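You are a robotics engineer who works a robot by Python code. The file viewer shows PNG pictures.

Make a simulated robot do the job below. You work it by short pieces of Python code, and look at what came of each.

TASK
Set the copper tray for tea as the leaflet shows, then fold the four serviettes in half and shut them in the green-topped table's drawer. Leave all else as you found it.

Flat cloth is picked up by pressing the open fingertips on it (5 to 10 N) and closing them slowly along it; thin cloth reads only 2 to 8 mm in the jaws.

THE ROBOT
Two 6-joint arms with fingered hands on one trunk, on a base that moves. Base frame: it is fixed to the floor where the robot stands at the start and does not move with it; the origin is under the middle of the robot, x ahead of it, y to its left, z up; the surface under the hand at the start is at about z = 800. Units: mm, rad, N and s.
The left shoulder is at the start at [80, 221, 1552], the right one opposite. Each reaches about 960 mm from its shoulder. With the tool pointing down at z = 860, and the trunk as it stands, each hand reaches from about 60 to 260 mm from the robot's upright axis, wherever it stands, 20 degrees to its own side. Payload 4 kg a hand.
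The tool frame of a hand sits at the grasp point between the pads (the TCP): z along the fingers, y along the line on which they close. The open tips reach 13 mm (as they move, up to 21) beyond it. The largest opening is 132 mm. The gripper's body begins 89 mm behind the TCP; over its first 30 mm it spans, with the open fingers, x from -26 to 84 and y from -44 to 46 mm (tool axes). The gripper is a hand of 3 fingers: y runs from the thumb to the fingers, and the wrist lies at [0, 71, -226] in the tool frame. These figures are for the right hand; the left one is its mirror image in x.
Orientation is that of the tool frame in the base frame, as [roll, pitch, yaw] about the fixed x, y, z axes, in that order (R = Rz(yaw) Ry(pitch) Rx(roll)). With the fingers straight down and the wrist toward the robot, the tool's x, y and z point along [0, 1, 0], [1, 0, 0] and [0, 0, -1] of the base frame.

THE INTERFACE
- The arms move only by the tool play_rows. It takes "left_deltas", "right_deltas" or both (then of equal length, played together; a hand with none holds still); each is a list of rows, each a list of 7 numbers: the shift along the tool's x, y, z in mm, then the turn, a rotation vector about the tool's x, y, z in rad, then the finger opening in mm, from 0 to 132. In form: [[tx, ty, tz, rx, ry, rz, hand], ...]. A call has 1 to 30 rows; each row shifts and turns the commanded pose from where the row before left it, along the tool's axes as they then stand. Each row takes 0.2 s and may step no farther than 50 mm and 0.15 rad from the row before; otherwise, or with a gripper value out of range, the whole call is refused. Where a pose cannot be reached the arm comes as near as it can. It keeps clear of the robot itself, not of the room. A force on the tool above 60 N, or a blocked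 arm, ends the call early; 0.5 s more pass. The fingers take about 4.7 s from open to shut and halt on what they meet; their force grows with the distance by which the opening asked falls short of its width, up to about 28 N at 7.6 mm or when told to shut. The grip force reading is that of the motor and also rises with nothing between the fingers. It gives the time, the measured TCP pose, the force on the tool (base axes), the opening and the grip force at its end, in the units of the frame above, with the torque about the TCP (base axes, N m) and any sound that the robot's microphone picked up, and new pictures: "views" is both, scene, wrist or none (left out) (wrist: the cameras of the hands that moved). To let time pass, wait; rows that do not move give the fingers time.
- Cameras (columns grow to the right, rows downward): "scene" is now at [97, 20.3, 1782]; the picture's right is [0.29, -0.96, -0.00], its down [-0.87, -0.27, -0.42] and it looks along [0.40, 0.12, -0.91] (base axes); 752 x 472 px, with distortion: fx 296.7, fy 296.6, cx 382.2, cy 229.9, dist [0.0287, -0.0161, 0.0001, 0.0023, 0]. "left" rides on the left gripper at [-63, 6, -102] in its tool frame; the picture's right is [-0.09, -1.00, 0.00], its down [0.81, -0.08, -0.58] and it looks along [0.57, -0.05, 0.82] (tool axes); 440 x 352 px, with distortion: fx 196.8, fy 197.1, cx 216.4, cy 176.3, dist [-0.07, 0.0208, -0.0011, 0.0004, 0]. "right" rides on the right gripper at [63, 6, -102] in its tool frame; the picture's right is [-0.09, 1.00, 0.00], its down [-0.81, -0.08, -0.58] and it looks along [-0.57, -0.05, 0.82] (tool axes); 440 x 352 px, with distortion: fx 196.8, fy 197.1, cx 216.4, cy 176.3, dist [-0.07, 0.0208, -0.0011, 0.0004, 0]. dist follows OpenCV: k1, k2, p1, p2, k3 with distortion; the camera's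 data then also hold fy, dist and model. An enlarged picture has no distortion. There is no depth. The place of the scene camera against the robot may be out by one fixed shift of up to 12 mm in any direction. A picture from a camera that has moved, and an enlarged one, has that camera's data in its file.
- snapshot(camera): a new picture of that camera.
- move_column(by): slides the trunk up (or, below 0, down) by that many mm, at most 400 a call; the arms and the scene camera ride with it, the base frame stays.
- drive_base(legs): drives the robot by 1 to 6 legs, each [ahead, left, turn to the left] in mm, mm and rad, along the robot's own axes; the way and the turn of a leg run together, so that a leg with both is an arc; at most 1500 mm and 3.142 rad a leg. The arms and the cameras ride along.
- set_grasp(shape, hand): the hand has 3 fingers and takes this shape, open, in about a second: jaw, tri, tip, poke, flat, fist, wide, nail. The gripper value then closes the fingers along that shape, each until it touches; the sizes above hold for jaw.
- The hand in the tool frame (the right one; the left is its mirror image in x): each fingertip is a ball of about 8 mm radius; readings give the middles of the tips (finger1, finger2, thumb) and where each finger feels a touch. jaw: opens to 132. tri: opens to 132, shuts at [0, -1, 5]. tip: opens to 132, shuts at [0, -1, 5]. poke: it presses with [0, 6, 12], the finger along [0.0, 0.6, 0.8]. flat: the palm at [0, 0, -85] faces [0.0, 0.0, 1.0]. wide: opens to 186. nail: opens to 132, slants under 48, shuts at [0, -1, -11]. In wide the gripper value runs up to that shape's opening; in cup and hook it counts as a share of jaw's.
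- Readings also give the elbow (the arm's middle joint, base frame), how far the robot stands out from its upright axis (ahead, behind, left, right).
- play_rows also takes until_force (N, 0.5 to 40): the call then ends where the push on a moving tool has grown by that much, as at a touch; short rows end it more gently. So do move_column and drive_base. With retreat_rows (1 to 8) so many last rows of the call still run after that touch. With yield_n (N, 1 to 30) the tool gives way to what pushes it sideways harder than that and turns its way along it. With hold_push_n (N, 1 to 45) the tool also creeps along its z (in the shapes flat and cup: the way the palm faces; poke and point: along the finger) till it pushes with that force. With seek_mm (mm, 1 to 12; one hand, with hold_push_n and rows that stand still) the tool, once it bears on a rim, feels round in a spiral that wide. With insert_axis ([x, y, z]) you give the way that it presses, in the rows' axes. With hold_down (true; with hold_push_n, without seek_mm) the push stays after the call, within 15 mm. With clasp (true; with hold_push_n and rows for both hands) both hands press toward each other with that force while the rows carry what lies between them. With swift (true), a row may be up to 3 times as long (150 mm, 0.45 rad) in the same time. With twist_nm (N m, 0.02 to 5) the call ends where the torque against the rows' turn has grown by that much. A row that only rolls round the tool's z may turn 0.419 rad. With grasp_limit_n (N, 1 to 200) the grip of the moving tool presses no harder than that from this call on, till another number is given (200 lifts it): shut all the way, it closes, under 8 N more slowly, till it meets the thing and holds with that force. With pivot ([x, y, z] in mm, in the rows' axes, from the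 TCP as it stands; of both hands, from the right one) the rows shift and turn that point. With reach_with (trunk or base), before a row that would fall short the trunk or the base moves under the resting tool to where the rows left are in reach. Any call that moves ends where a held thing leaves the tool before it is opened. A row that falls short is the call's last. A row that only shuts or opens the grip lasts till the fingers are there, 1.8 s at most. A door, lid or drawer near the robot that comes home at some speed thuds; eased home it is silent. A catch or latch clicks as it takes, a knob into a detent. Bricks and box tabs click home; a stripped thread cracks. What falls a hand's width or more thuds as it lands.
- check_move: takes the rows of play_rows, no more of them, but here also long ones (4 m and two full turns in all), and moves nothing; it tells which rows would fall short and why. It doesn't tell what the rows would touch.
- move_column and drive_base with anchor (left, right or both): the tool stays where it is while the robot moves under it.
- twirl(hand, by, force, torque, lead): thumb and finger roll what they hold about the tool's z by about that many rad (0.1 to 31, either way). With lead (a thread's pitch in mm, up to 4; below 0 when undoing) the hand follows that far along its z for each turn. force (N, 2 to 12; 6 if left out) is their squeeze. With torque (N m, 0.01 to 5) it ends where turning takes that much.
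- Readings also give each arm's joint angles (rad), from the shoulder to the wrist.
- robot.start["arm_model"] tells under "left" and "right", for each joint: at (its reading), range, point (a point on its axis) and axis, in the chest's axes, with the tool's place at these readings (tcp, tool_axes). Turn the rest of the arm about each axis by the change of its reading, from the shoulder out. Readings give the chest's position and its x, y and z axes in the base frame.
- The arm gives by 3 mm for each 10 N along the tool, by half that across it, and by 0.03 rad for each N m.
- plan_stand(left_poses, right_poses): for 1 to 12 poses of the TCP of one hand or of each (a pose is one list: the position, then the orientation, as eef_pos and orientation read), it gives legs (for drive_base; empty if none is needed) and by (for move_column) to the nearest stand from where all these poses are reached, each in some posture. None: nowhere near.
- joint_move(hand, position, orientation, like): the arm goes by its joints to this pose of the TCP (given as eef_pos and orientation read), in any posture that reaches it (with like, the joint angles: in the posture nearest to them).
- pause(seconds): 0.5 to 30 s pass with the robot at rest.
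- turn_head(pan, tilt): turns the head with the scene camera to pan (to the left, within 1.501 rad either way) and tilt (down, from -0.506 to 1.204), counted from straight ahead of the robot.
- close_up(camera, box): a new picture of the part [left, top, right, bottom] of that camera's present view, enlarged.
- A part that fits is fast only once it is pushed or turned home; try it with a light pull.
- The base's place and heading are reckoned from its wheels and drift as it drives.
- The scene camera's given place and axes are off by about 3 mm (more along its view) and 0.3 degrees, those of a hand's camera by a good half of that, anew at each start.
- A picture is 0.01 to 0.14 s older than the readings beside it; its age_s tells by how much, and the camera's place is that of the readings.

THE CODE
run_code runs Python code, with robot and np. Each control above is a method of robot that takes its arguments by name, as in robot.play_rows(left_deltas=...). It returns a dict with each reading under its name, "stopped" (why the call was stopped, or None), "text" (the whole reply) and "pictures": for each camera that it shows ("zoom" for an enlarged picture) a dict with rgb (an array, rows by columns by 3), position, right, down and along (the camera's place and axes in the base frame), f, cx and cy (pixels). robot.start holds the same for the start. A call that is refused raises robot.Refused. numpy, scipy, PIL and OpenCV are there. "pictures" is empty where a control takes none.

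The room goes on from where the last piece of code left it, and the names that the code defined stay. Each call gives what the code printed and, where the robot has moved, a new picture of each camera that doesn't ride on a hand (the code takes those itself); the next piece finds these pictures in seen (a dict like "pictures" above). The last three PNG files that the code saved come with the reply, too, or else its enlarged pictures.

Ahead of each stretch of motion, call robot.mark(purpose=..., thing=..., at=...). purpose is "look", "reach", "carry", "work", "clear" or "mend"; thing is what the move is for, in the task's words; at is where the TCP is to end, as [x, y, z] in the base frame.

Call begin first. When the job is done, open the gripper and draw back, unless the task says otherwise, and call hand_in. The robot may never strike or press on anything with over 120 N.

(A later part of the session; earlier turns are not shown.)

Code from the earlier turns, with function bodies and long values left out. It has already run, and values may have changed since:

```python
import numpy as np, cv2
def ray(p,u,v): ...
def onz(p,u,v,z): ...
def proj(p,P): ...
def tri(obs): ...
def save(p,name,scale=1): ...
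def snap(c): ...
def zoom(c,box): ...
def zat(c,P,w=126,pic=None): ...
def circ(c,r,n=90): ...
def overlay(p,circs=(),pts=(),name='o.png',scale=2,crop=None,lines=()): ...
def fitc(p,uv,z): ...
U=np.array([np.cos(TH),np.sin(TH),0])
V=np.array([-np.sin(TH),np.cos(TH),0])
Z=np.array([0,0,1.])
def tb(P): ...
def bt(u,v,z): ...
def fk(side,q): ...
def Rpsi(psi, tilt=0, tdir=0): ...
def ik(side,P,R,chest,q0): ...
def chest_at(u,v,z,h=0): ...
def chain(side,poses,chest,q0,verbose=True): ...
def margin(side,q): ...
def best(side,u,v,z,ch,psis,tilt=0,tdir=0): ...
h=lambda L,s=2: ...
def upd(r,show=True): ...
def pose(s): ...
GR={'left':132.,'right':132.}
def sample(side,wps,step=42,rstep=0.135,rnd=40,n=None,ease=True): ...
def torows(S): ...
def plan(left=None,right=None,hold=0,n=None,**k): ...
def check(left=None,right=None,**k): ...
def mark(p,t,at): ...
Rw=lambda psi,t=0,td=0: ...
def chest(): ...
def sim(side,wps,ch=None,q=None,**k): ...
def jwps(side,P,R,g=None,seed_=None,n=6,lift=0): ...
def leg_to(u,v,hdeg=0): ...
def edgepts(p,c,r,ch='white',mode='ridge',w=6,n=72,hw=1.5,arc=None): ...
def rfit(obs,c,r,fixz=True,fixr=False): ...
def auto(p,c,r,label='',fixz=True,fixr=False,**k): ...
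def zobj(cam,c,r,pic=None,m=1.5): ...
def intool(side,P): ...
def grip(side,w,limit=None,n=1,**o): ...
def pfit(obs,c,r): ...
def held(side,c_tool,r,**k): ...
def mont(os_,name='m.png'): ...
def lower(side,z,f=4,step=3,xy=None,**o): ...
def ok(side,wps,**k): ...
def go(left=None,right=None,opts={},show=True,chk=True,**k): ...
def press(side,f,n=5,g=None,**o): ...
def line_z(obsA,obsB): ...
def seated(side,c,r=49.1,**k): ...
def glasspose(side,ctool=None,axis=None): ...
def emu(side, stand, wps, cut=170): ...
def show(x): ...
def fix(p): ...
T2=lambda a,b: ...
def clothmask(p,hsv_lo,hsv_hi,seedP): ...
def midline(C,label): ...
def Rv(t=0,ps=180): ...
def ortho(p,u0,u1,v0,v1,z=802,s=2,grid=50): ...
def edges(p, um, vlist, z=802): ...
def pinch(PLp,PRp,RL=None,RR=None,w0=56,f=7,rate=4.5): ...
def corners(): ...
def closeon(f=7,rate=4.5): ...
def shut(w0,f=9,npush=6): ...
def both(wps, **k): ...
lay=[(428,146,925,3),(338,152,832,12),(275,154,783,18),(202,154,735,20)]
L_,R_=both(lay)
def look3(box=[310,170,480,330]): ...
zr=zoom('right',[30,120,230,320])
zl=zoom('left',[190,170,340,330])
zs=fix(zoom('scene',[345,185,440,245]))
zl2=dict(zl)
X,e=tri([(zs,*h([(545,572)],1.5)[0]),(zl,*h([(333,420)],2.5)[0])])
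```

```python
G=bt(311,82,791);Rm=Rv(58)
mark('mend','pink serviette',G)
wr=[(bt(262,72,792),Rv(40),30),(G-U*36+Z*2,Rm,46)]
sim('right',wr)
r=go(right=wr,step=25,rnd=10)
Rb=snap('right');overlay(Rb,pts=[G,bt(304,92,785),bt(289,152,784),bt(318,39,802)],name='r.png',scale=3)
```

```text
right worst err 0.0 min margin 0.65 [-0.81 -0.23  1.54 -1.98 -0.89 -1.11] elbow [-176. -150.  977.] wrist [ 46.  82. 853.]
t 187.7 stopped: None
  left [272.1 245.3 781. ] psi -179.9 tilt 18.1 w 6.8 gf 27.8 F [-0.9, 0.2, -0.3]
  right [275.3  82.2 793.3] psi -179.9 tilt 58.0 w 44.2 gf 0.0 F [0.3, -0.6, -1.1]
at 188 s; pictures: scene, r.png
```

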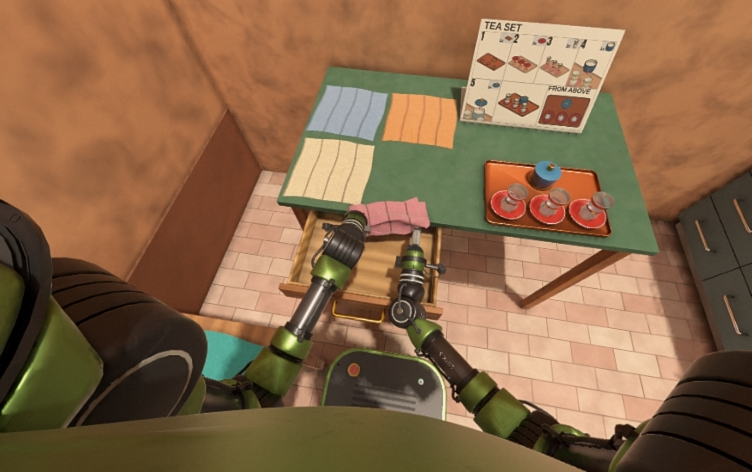

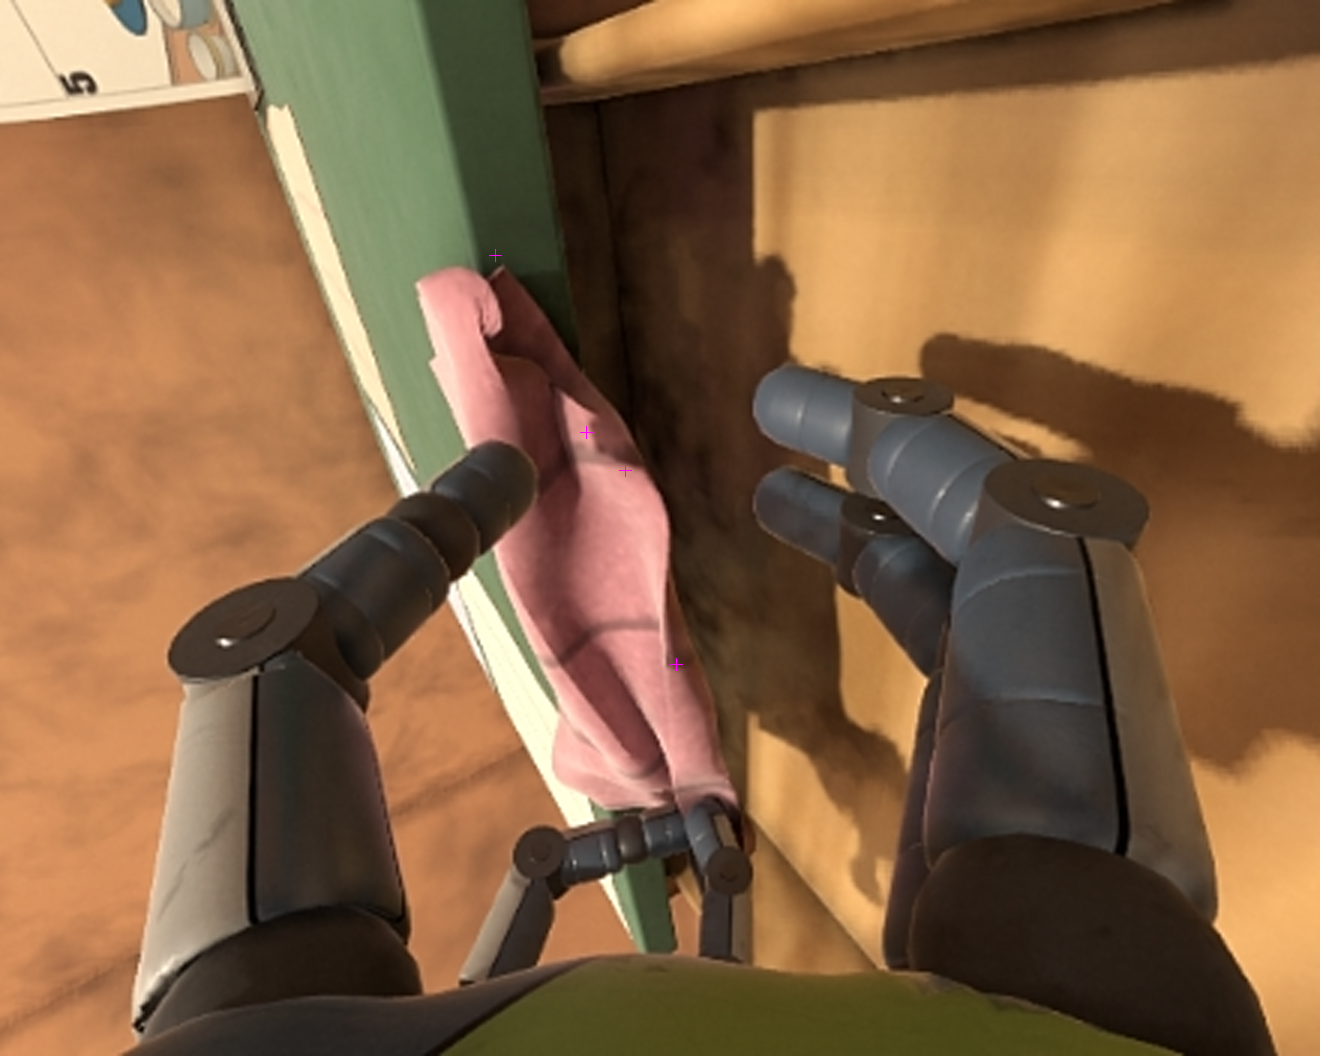

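```python
G=bt(306,108,783)
r=go(right=[(G-U*26,Rm,38),(G,Rm,36)],step=14,rnd=8)
a=snap('right')
r=grip('right',0,n=2)
save(np.hstack([a['rgb'],snap('right')['rgb']]),'m.png',2)
```

```text
t 189.1 stopped: None
  left [272.2 245.4 781. ] psi -179.9 tilt 18.1 w 6.8 gf 28.0 F [-0.6, 0.1, -0.4]
  right [305.7 108.1 782.9] psi 180.0 tilt 57.9 w 35.4 gf 0.1 F [0.0, -0.6, -0.9]
t 191.6 stopped: None
  left [272.2 245.3 780.9] psi -179.9 tilt 18.1 w 6.8 gf 27.9 F [-0.8, 0.2, -0.4]
  right [305.9 107.7 782.8] psi 180.0 tilt 57.9 w 0.0 gf 28.2 F [-0.1, -0.2, -0.9]
[[13.1, 5.5, 5.7], [-11.5, 5.0, 6.9], [-0.4, -9.9, 5.0]]
at 192 s; pictures: scene, m.png
```

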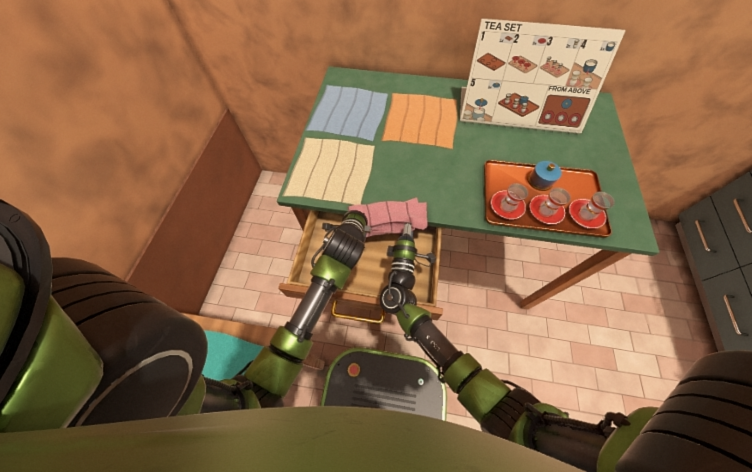

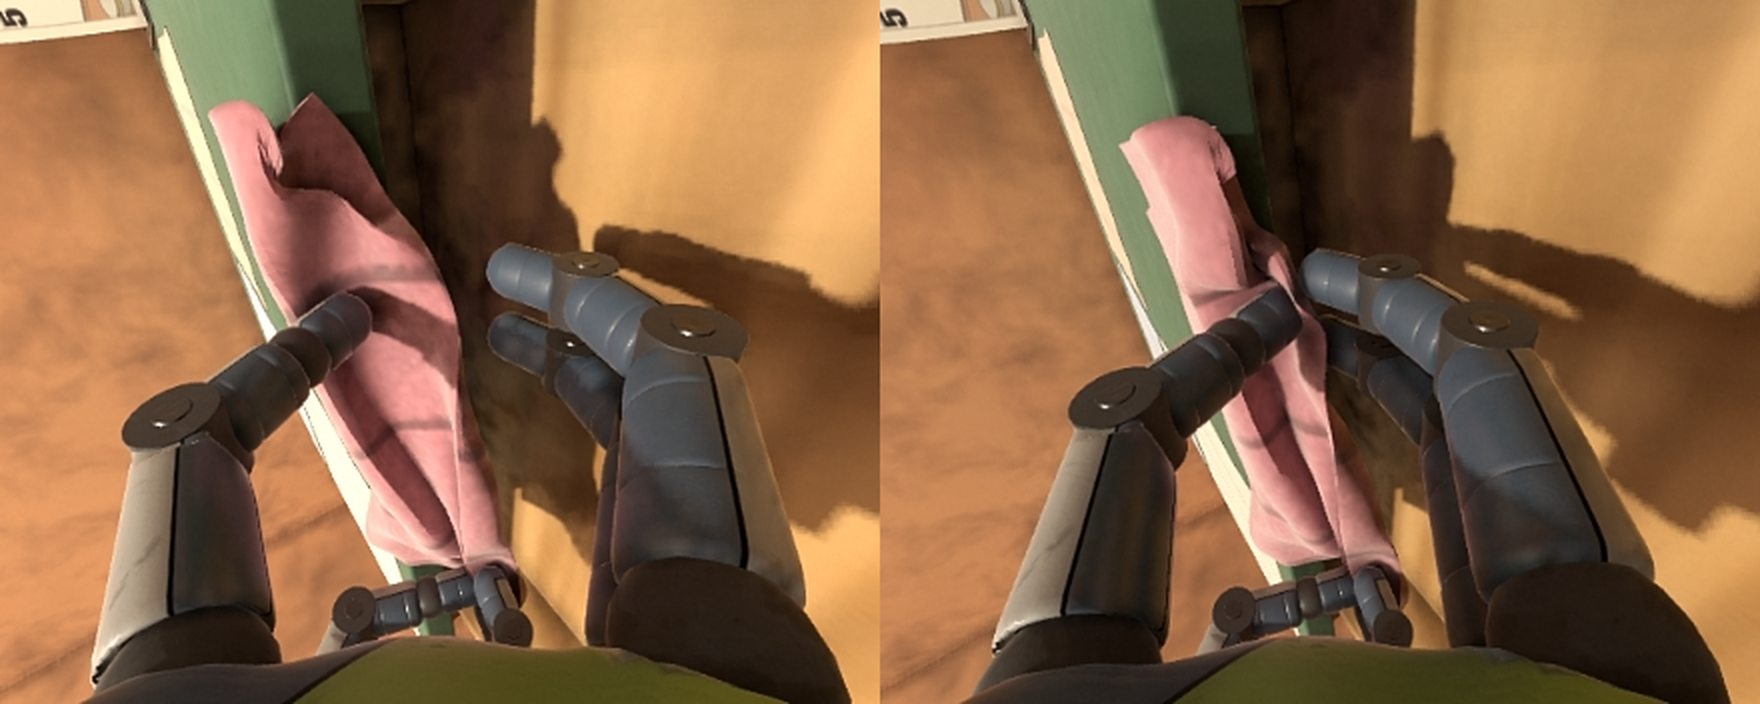

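```python
wl=[(bt(255,245,785),Rv(18))];wr=[(bt(285,108,792),Rv(52)),(bt(258,108,788),Rv(42))]
check([*wl,(bt(200,245,735),Rv(20))],[*wr,(bt(205,108,738),Rv(30))],step=14)
r=go(left=wl,right=wr,step=10,rstep=.06,rnd=10)
look3()
```

```text
10 rows: every row is in reach
left fingertips at the last pose, as now bent (base frame): [[247.0, 218.0, 736.0], [243.0, 194.0, 735.0], [255.0, 204.0, 740.0]]
right fingertips at the last pose, as now bent (base frame): [[216.0, 60.0, 730.0], [222.0, 83.0, 730.0], [231.0, 69.0, 739.0]]
t 197.5 stopped: None
  left [255.1 245.1 784.9] psi -179.9 tilt 18.1 w 6.8 gf 28.2 F [-0.1, 0.6, 0.0]
  right [257.4 108.5 787.9] psi 179.9 tilt 42.2 w 0.0 gf 27.5 F [1.0, -0.2, -0.9]
at 198 s; pictures: scene, m.png, z.png
```

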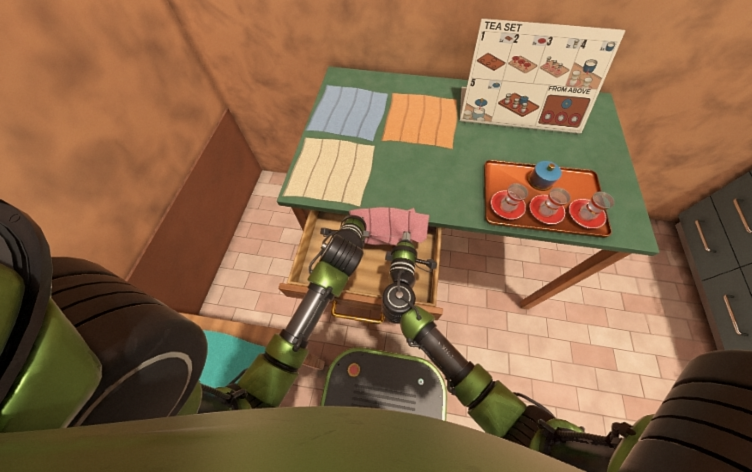

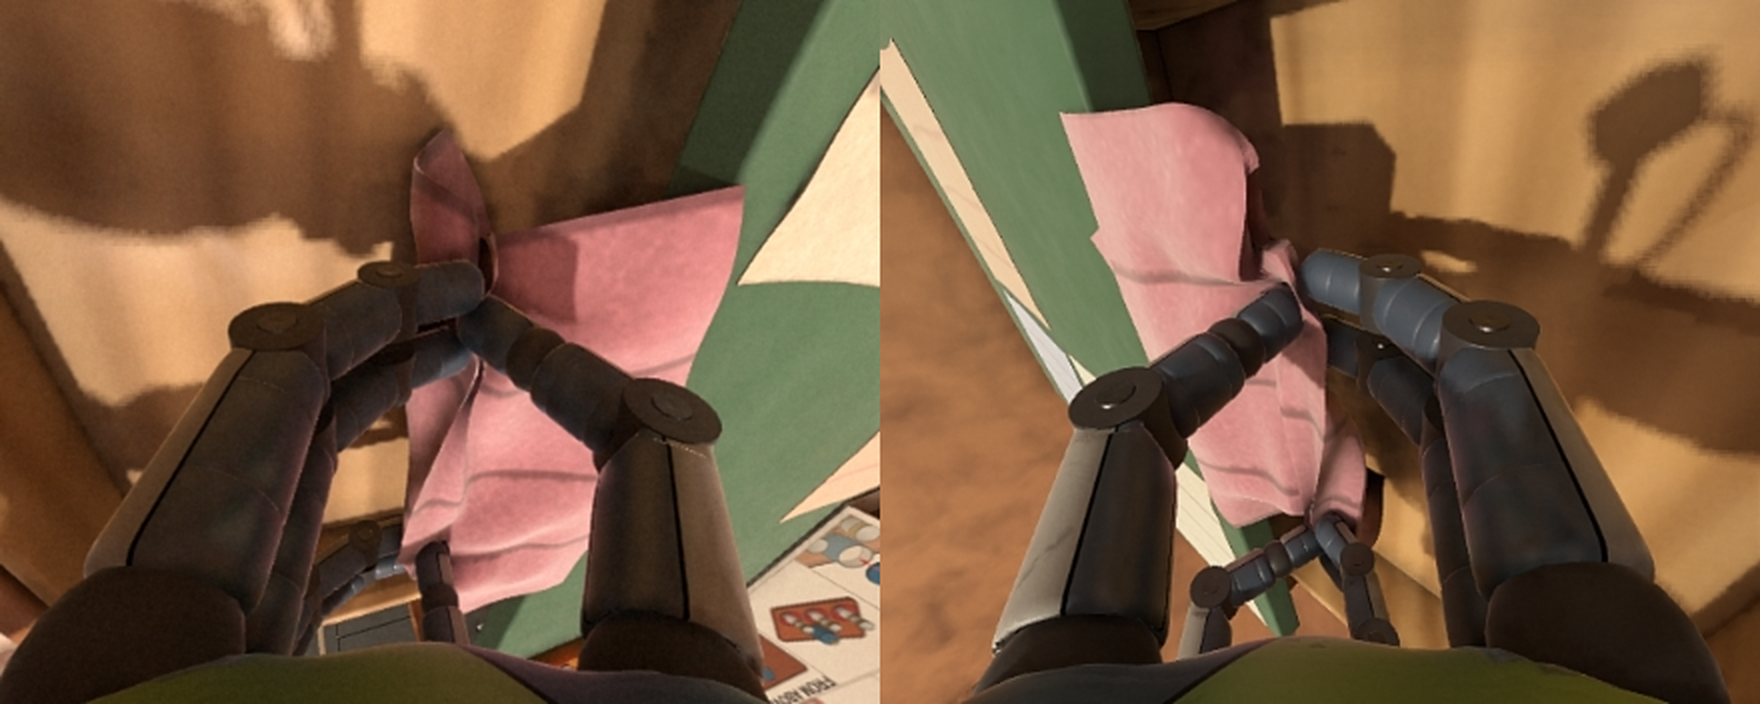

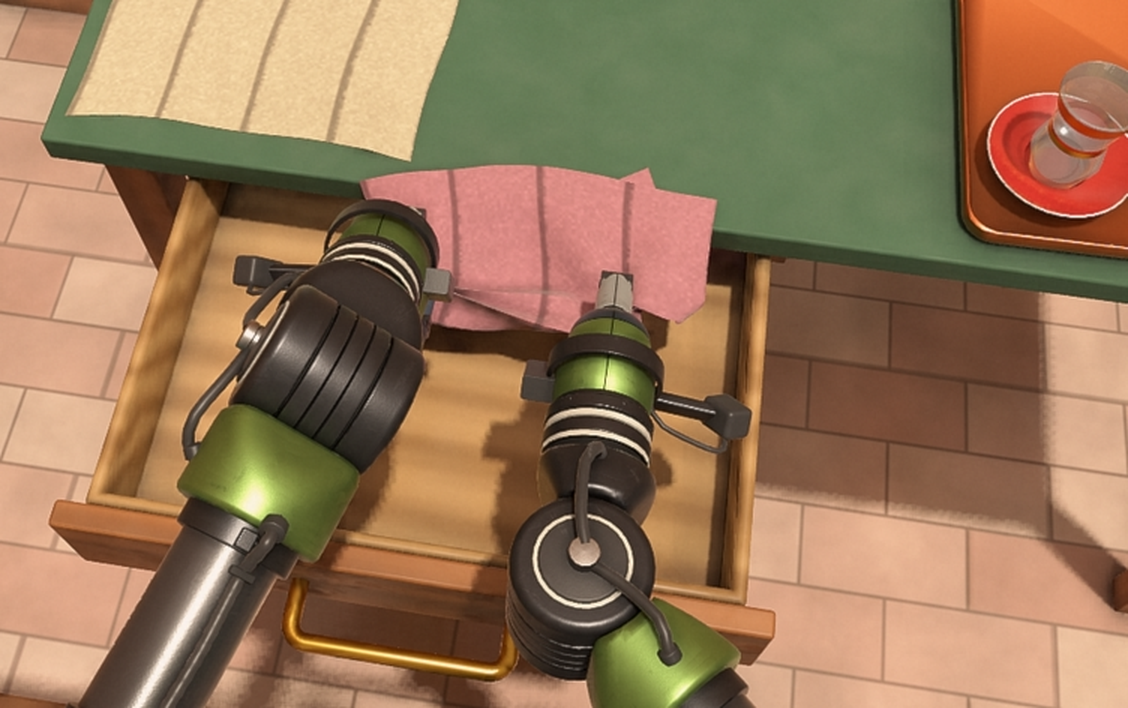

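```python
mark('carry','pink serviette',bt(195,177,730))
wl=[(bt(222,245,768),Rv(19)),(bt(194,245,733),Rv(20))];wr=[(bt(224,108,770),Rv(35)),(bt(197,108,734),Rv(28))]
r=go(left=wl,right=wr,step=12,rnd=15)
look3()
```

```text
t 199.9 stopped: None
  left [193.2 245.6 733.2] psi 179.9 tilt 20.2 w 6.8 gf 27.5 F [-0.7, 0.4, 0.1]
  right [196.9 107.7 734. ] psi -179.9 tilt 27.7 w 0.0 gf 28.3 F [1.2, 0.3, -0.1]
at 201 s; pictures: scene, m.png, z.png
```

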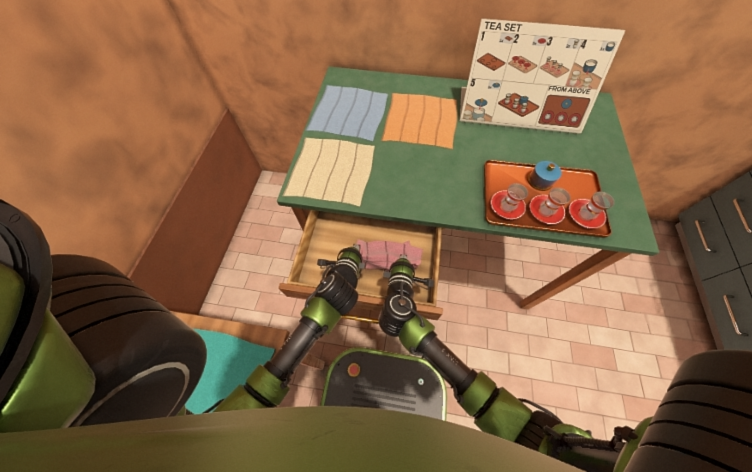

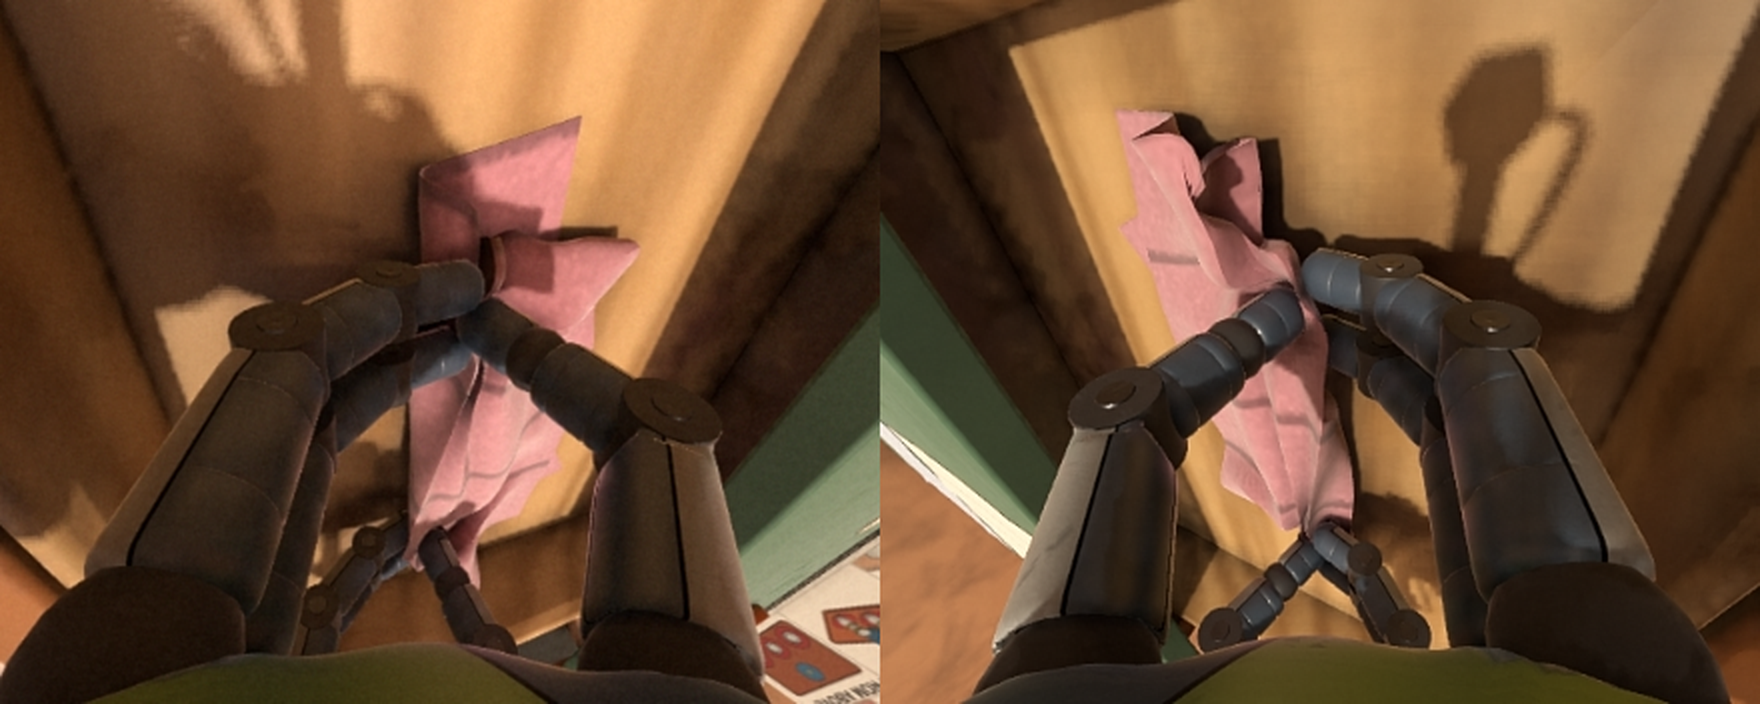

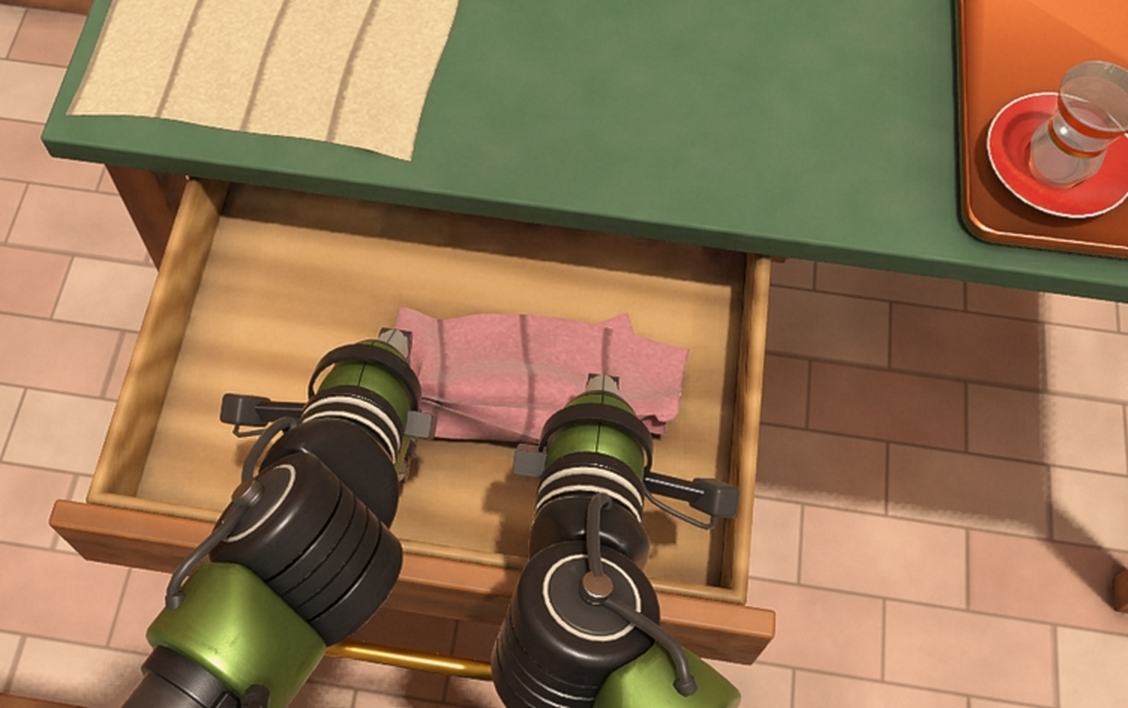

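```python
mark('clear','pink serviette',bt(185,177,800))
wl=[(bt(190,245,729),Rv(20),0)];wr=[(bt(194,108,730),Rv(26),0)]
go(left=wl,right=wr,step=6,show=False)
r=robot.play_rows(left_deltas=[[0,0,0,0,0,0,30]],right_deltas=[[0,0,0,0,0,0,30]]);GR['left']=GR['right']=30;upd(r)
a=np.hstack([snap('left')['rgb'],snap('right')['rgb']])
wl=[(bt(184,248,750),Rv(16),36),(bt(200,262,820),Rv(8),40)];wr=[(bt(187,106,752),Rv(20),36),(bt(200,80,820),Rv(8),40)]
go(left=wl,right=wr,step=18,rnd=10)
look3();save(a,'a.png',2)
```

```text
t 203.0 stopped: None
  left [190.  244.5 728.8] psi -179.9 tilt 19.7 w 29.2 gf 0.0 F [-0.5, 0.5, -0.2]
  right [194.3 107.9 730.5] psi 179.9 tilt 26.0 w 31.3 gf 0.1 F [0.3, -0.3, -0.2]
t 205.0 stopped: None
  left [199.9 262.5 819.9] psi 179.8 tilt 8.2 w 37.4 gf 0.0 F [-0.6, 0.4, -0.9]
  right [200.   80.1 819.6] psi -179.9 tilt 8.3 w 39.4 gf 0.1 F [0.1, 0.0, -0.1]
at 205 s; pictures: scene, m.png, z.png, a.png
```

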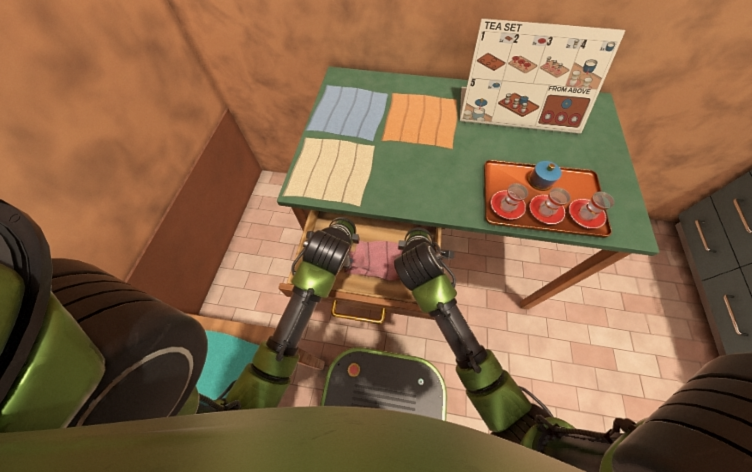

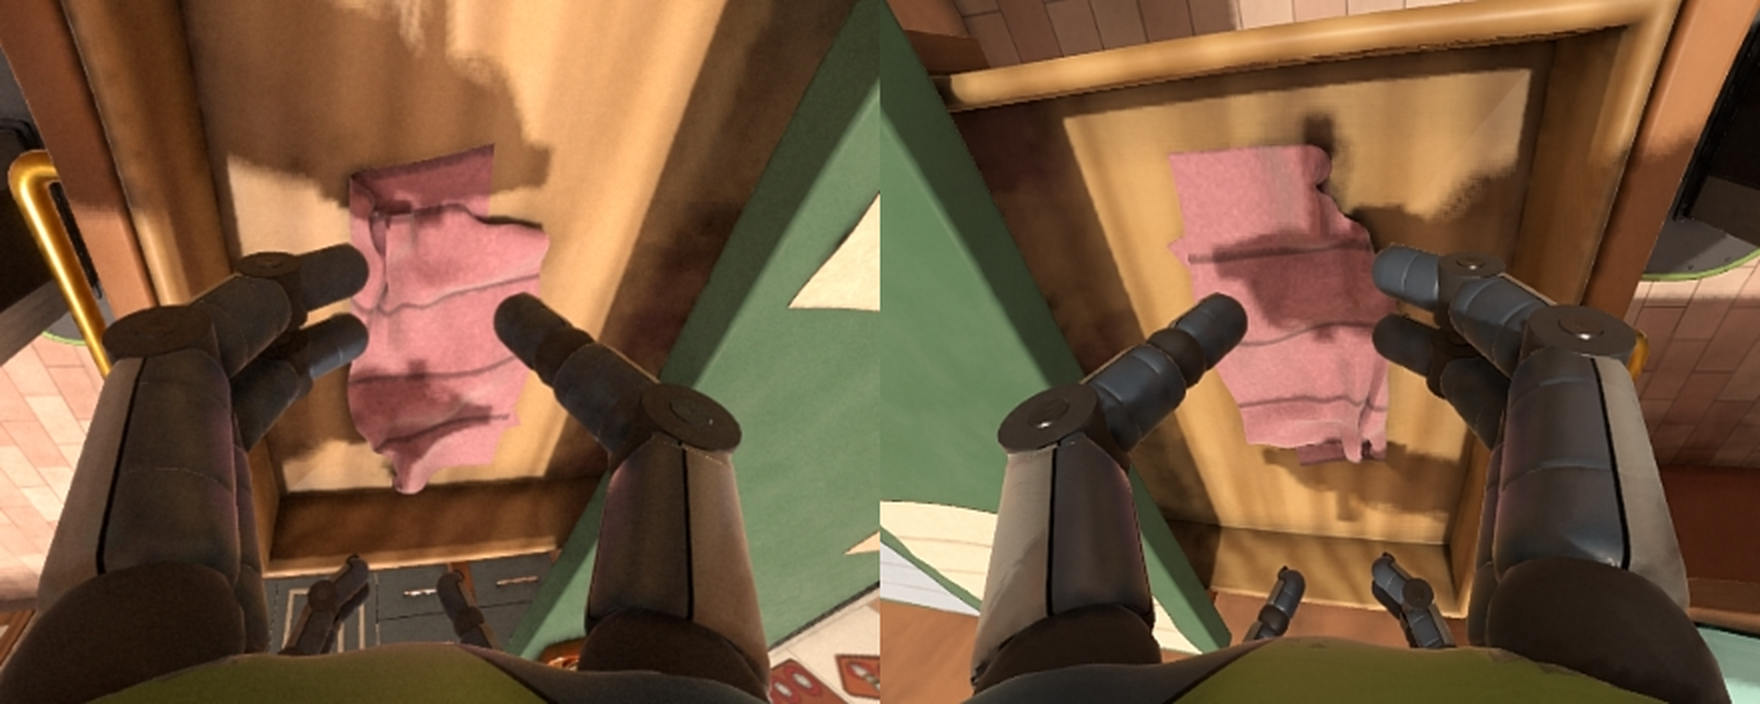

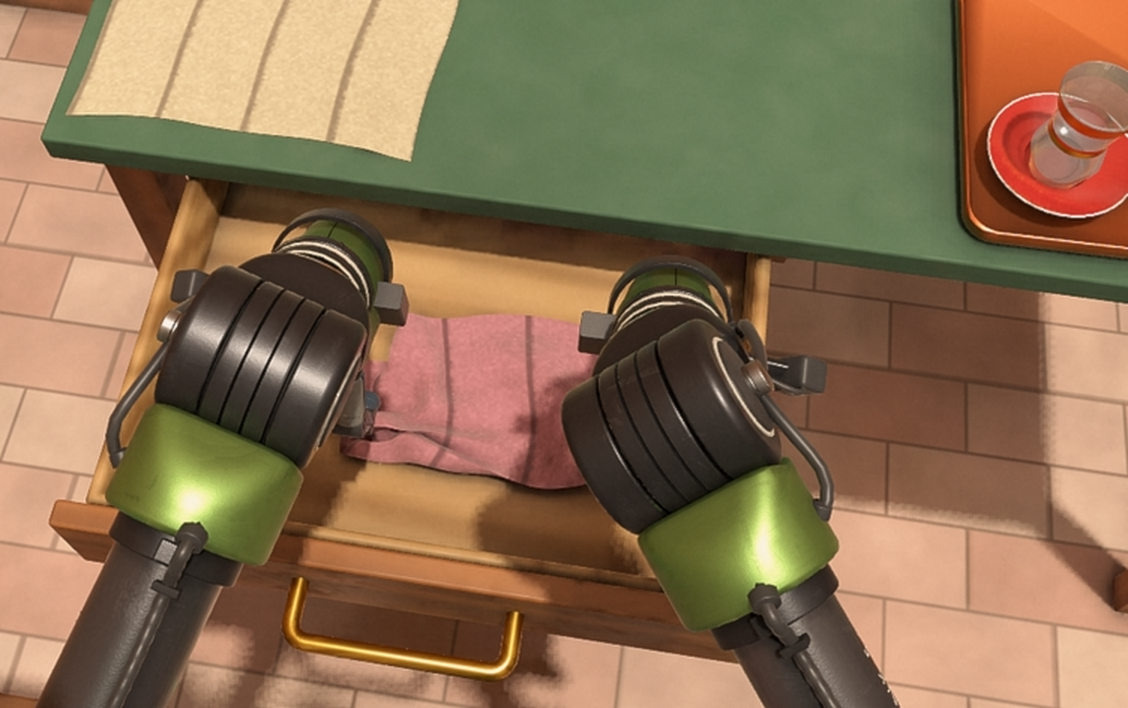

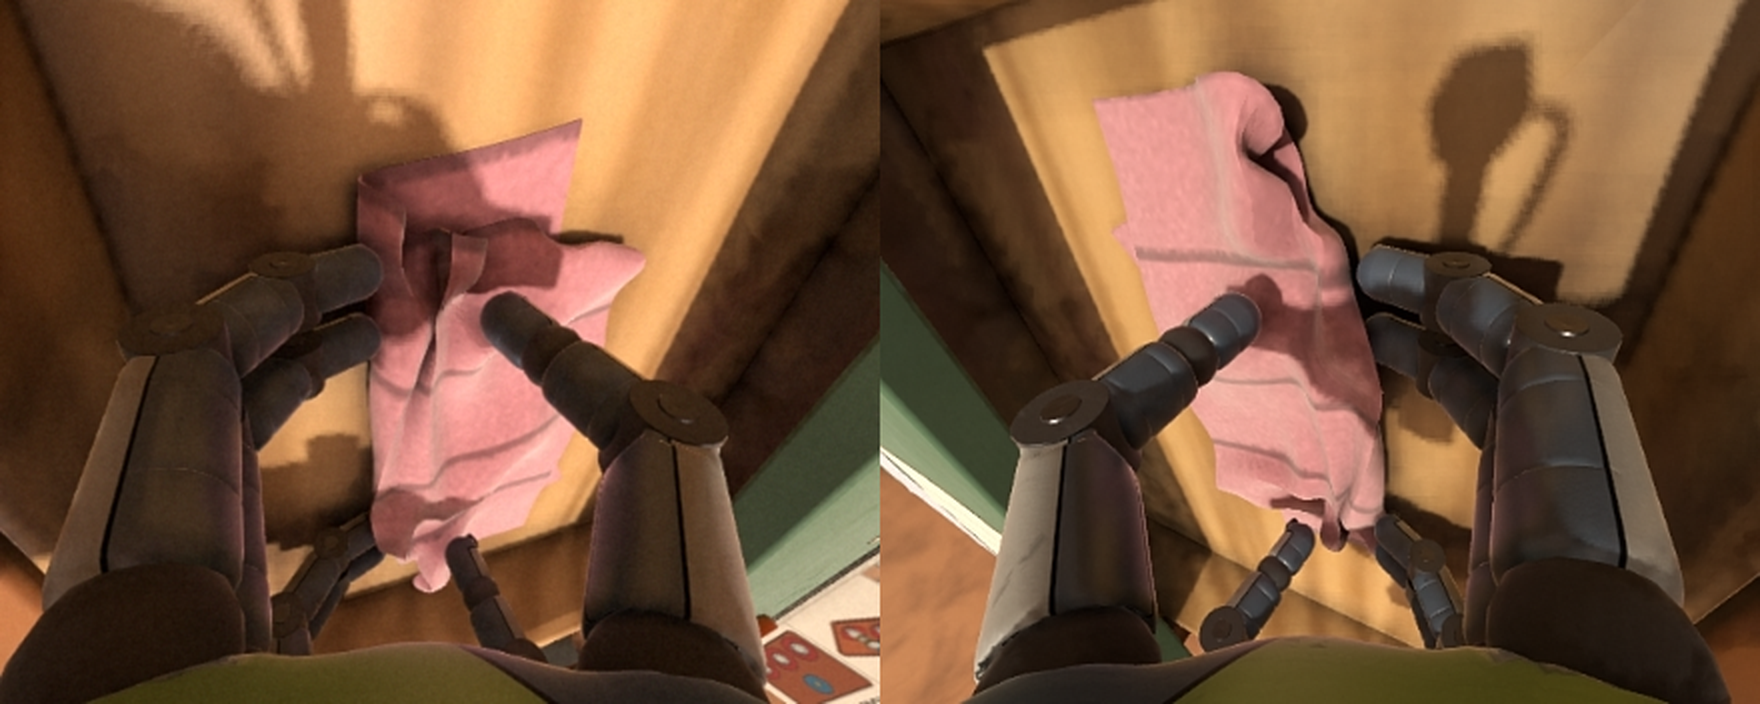

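```python
La=snap('left');Ra=snap('right')
zl=zoom('left',[140,55,320,260]);zr=zoom('right',[120,55,300,250])
save(np.hstack([ortho(zl,130,340,10,330,z=706,s=2.7)[0],ortho(zr,130,340,10,330,z=706,s=2.7)[0]]),'m.png')
save(np.hstack([zoom('left',[165,65,285,160])['rgb'],zoom('right',[130,60,270,170])['rgb']]),'z.png',2)
```

```text
at 205 s; pictures: m.png, z.png
```

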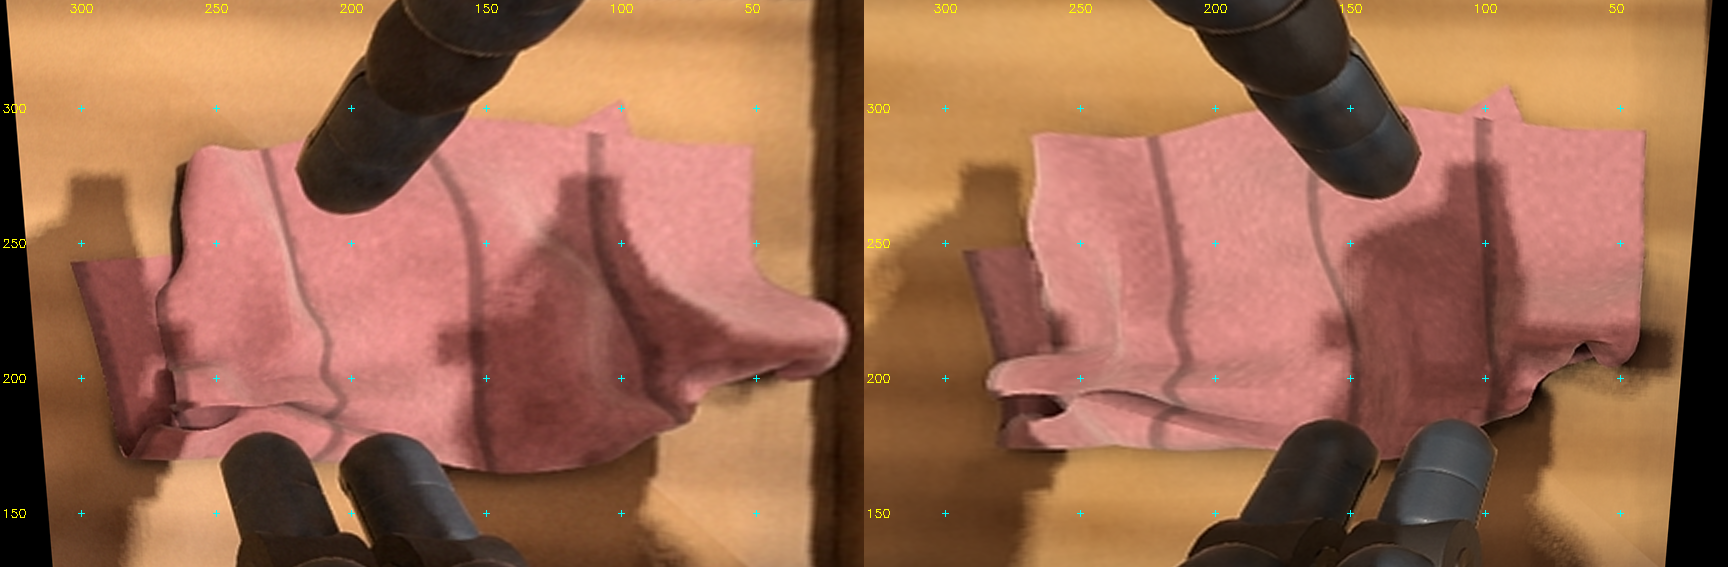

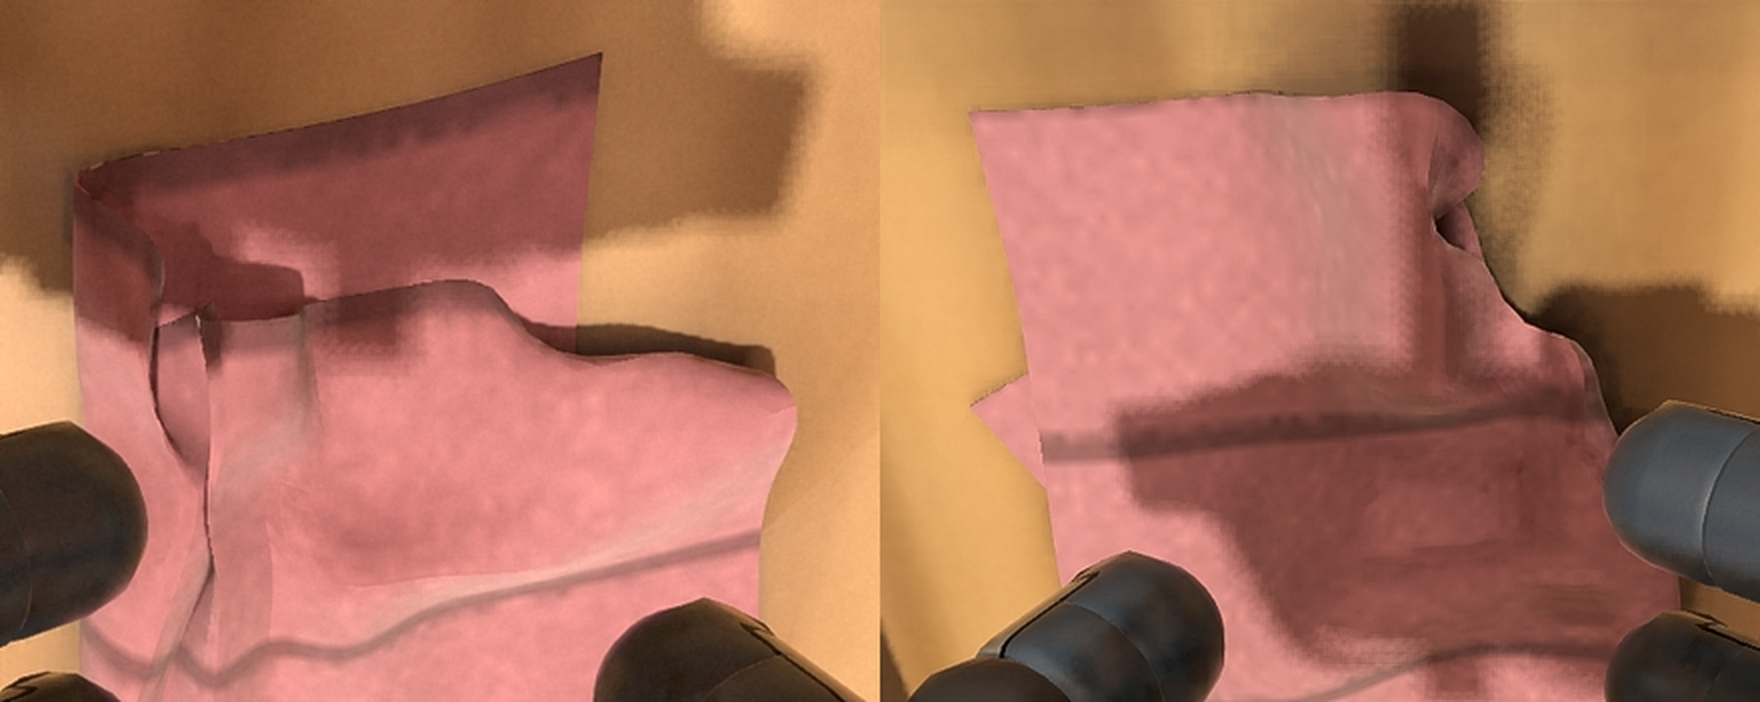

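```python
Rp=Rv(-2.5)
PLp=bt(256,241,0);PRp=bt(261,63,0)
mark('mend','pink serviette',bt(258,152,716))
wl=[(PLp+Z*775,Rp,28),(PLp+Z*732,Rp,26)];wr=[(PRp+Z*775,Rp,28),(PRp+Z*732,Rp,26)]
sim('left',wl);sim('right',wr)
go(left=wl,right=wr,step=24,rnd=15)
look3()
```

```text
left worst err 0.0 min margin 0.14 [-0.25 -0.09  1.73 -0.18 -1.01 -2.84] elbow [-138.  327.  974.] wrist [195. 241. 961.]
right worst err 0.0 min margin 0.39 [-0.48  0.01  1.63 -0.33 -1.06 -2.59] elbow [-105.  -95.  976.] wrist [200.  63. 961.]
t 207.0 stopped: None
  left [256.1 240.6 732.2] psi 180.0 tilt 2.6 w 25.8 gf 0.1 F [-0.4, 0.0, 0.2]
  right [260.7  63.  731.5] psi -179.9 tilt 2.9 w 27.2 gf 0.2 F [0.2, -0.3, 0.3]
at 207 s; pictures: scene, m.png, z.png
```

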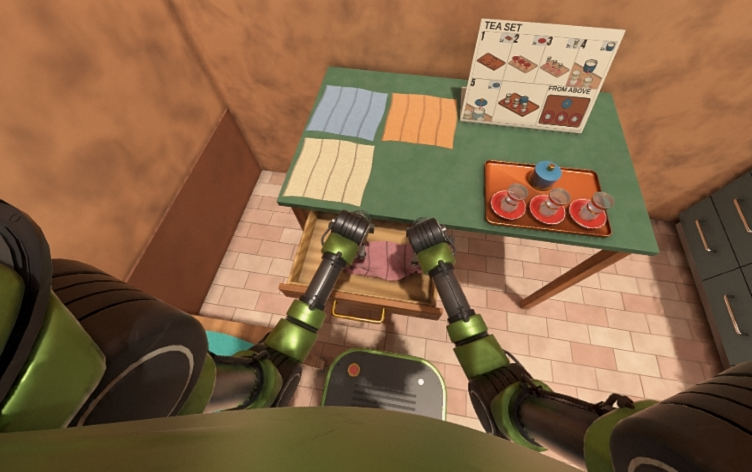

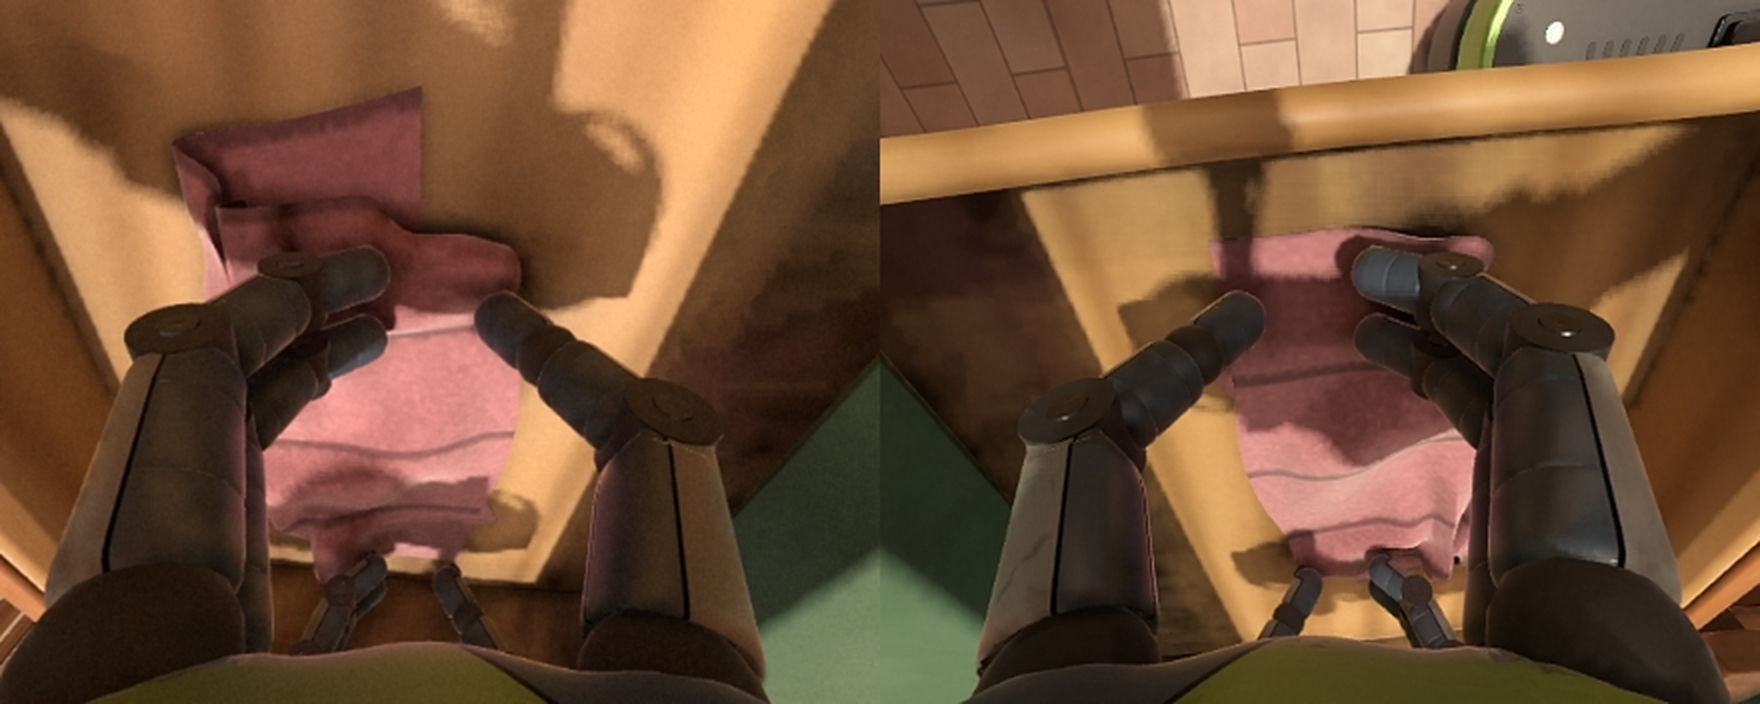

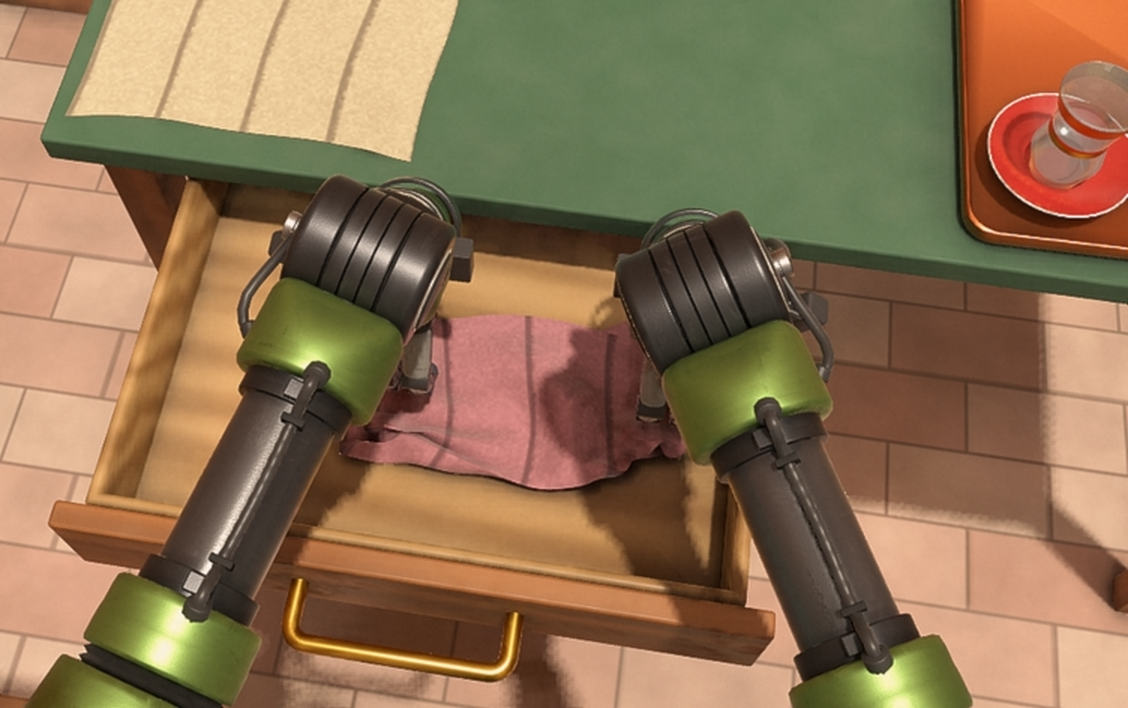

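```python
go(left=[(bt(251.5,241,724),)],right=[(bt(257.5,63,724),)],step=10,show=False)
r=shut(26,f=8,npush=7)
look3()
```

```text
t 212.3 stopped: None
  left [252.  240.6 716.4] psi 179.9 tilt 2.3 w 0.0 gf 28.3 F [-1.4, -0.2, 8.4]
  right [257.6  63.2 716.2] psi -179.8 tilt 2.5 w 0.0 gf 28.1 F [0.2, 0.6, 6.9]
[[-11.8, 1.8, 3.8], [12.3, 2.7, 5.0], [0.6, -7.6, 2.9]] [[12.7, 4.5, 4.7], [-11.6, 5.1, 4.4], [0.3, -5.7, 2.9]]
at 212 s; pictures: scene, m.png, z.png
```

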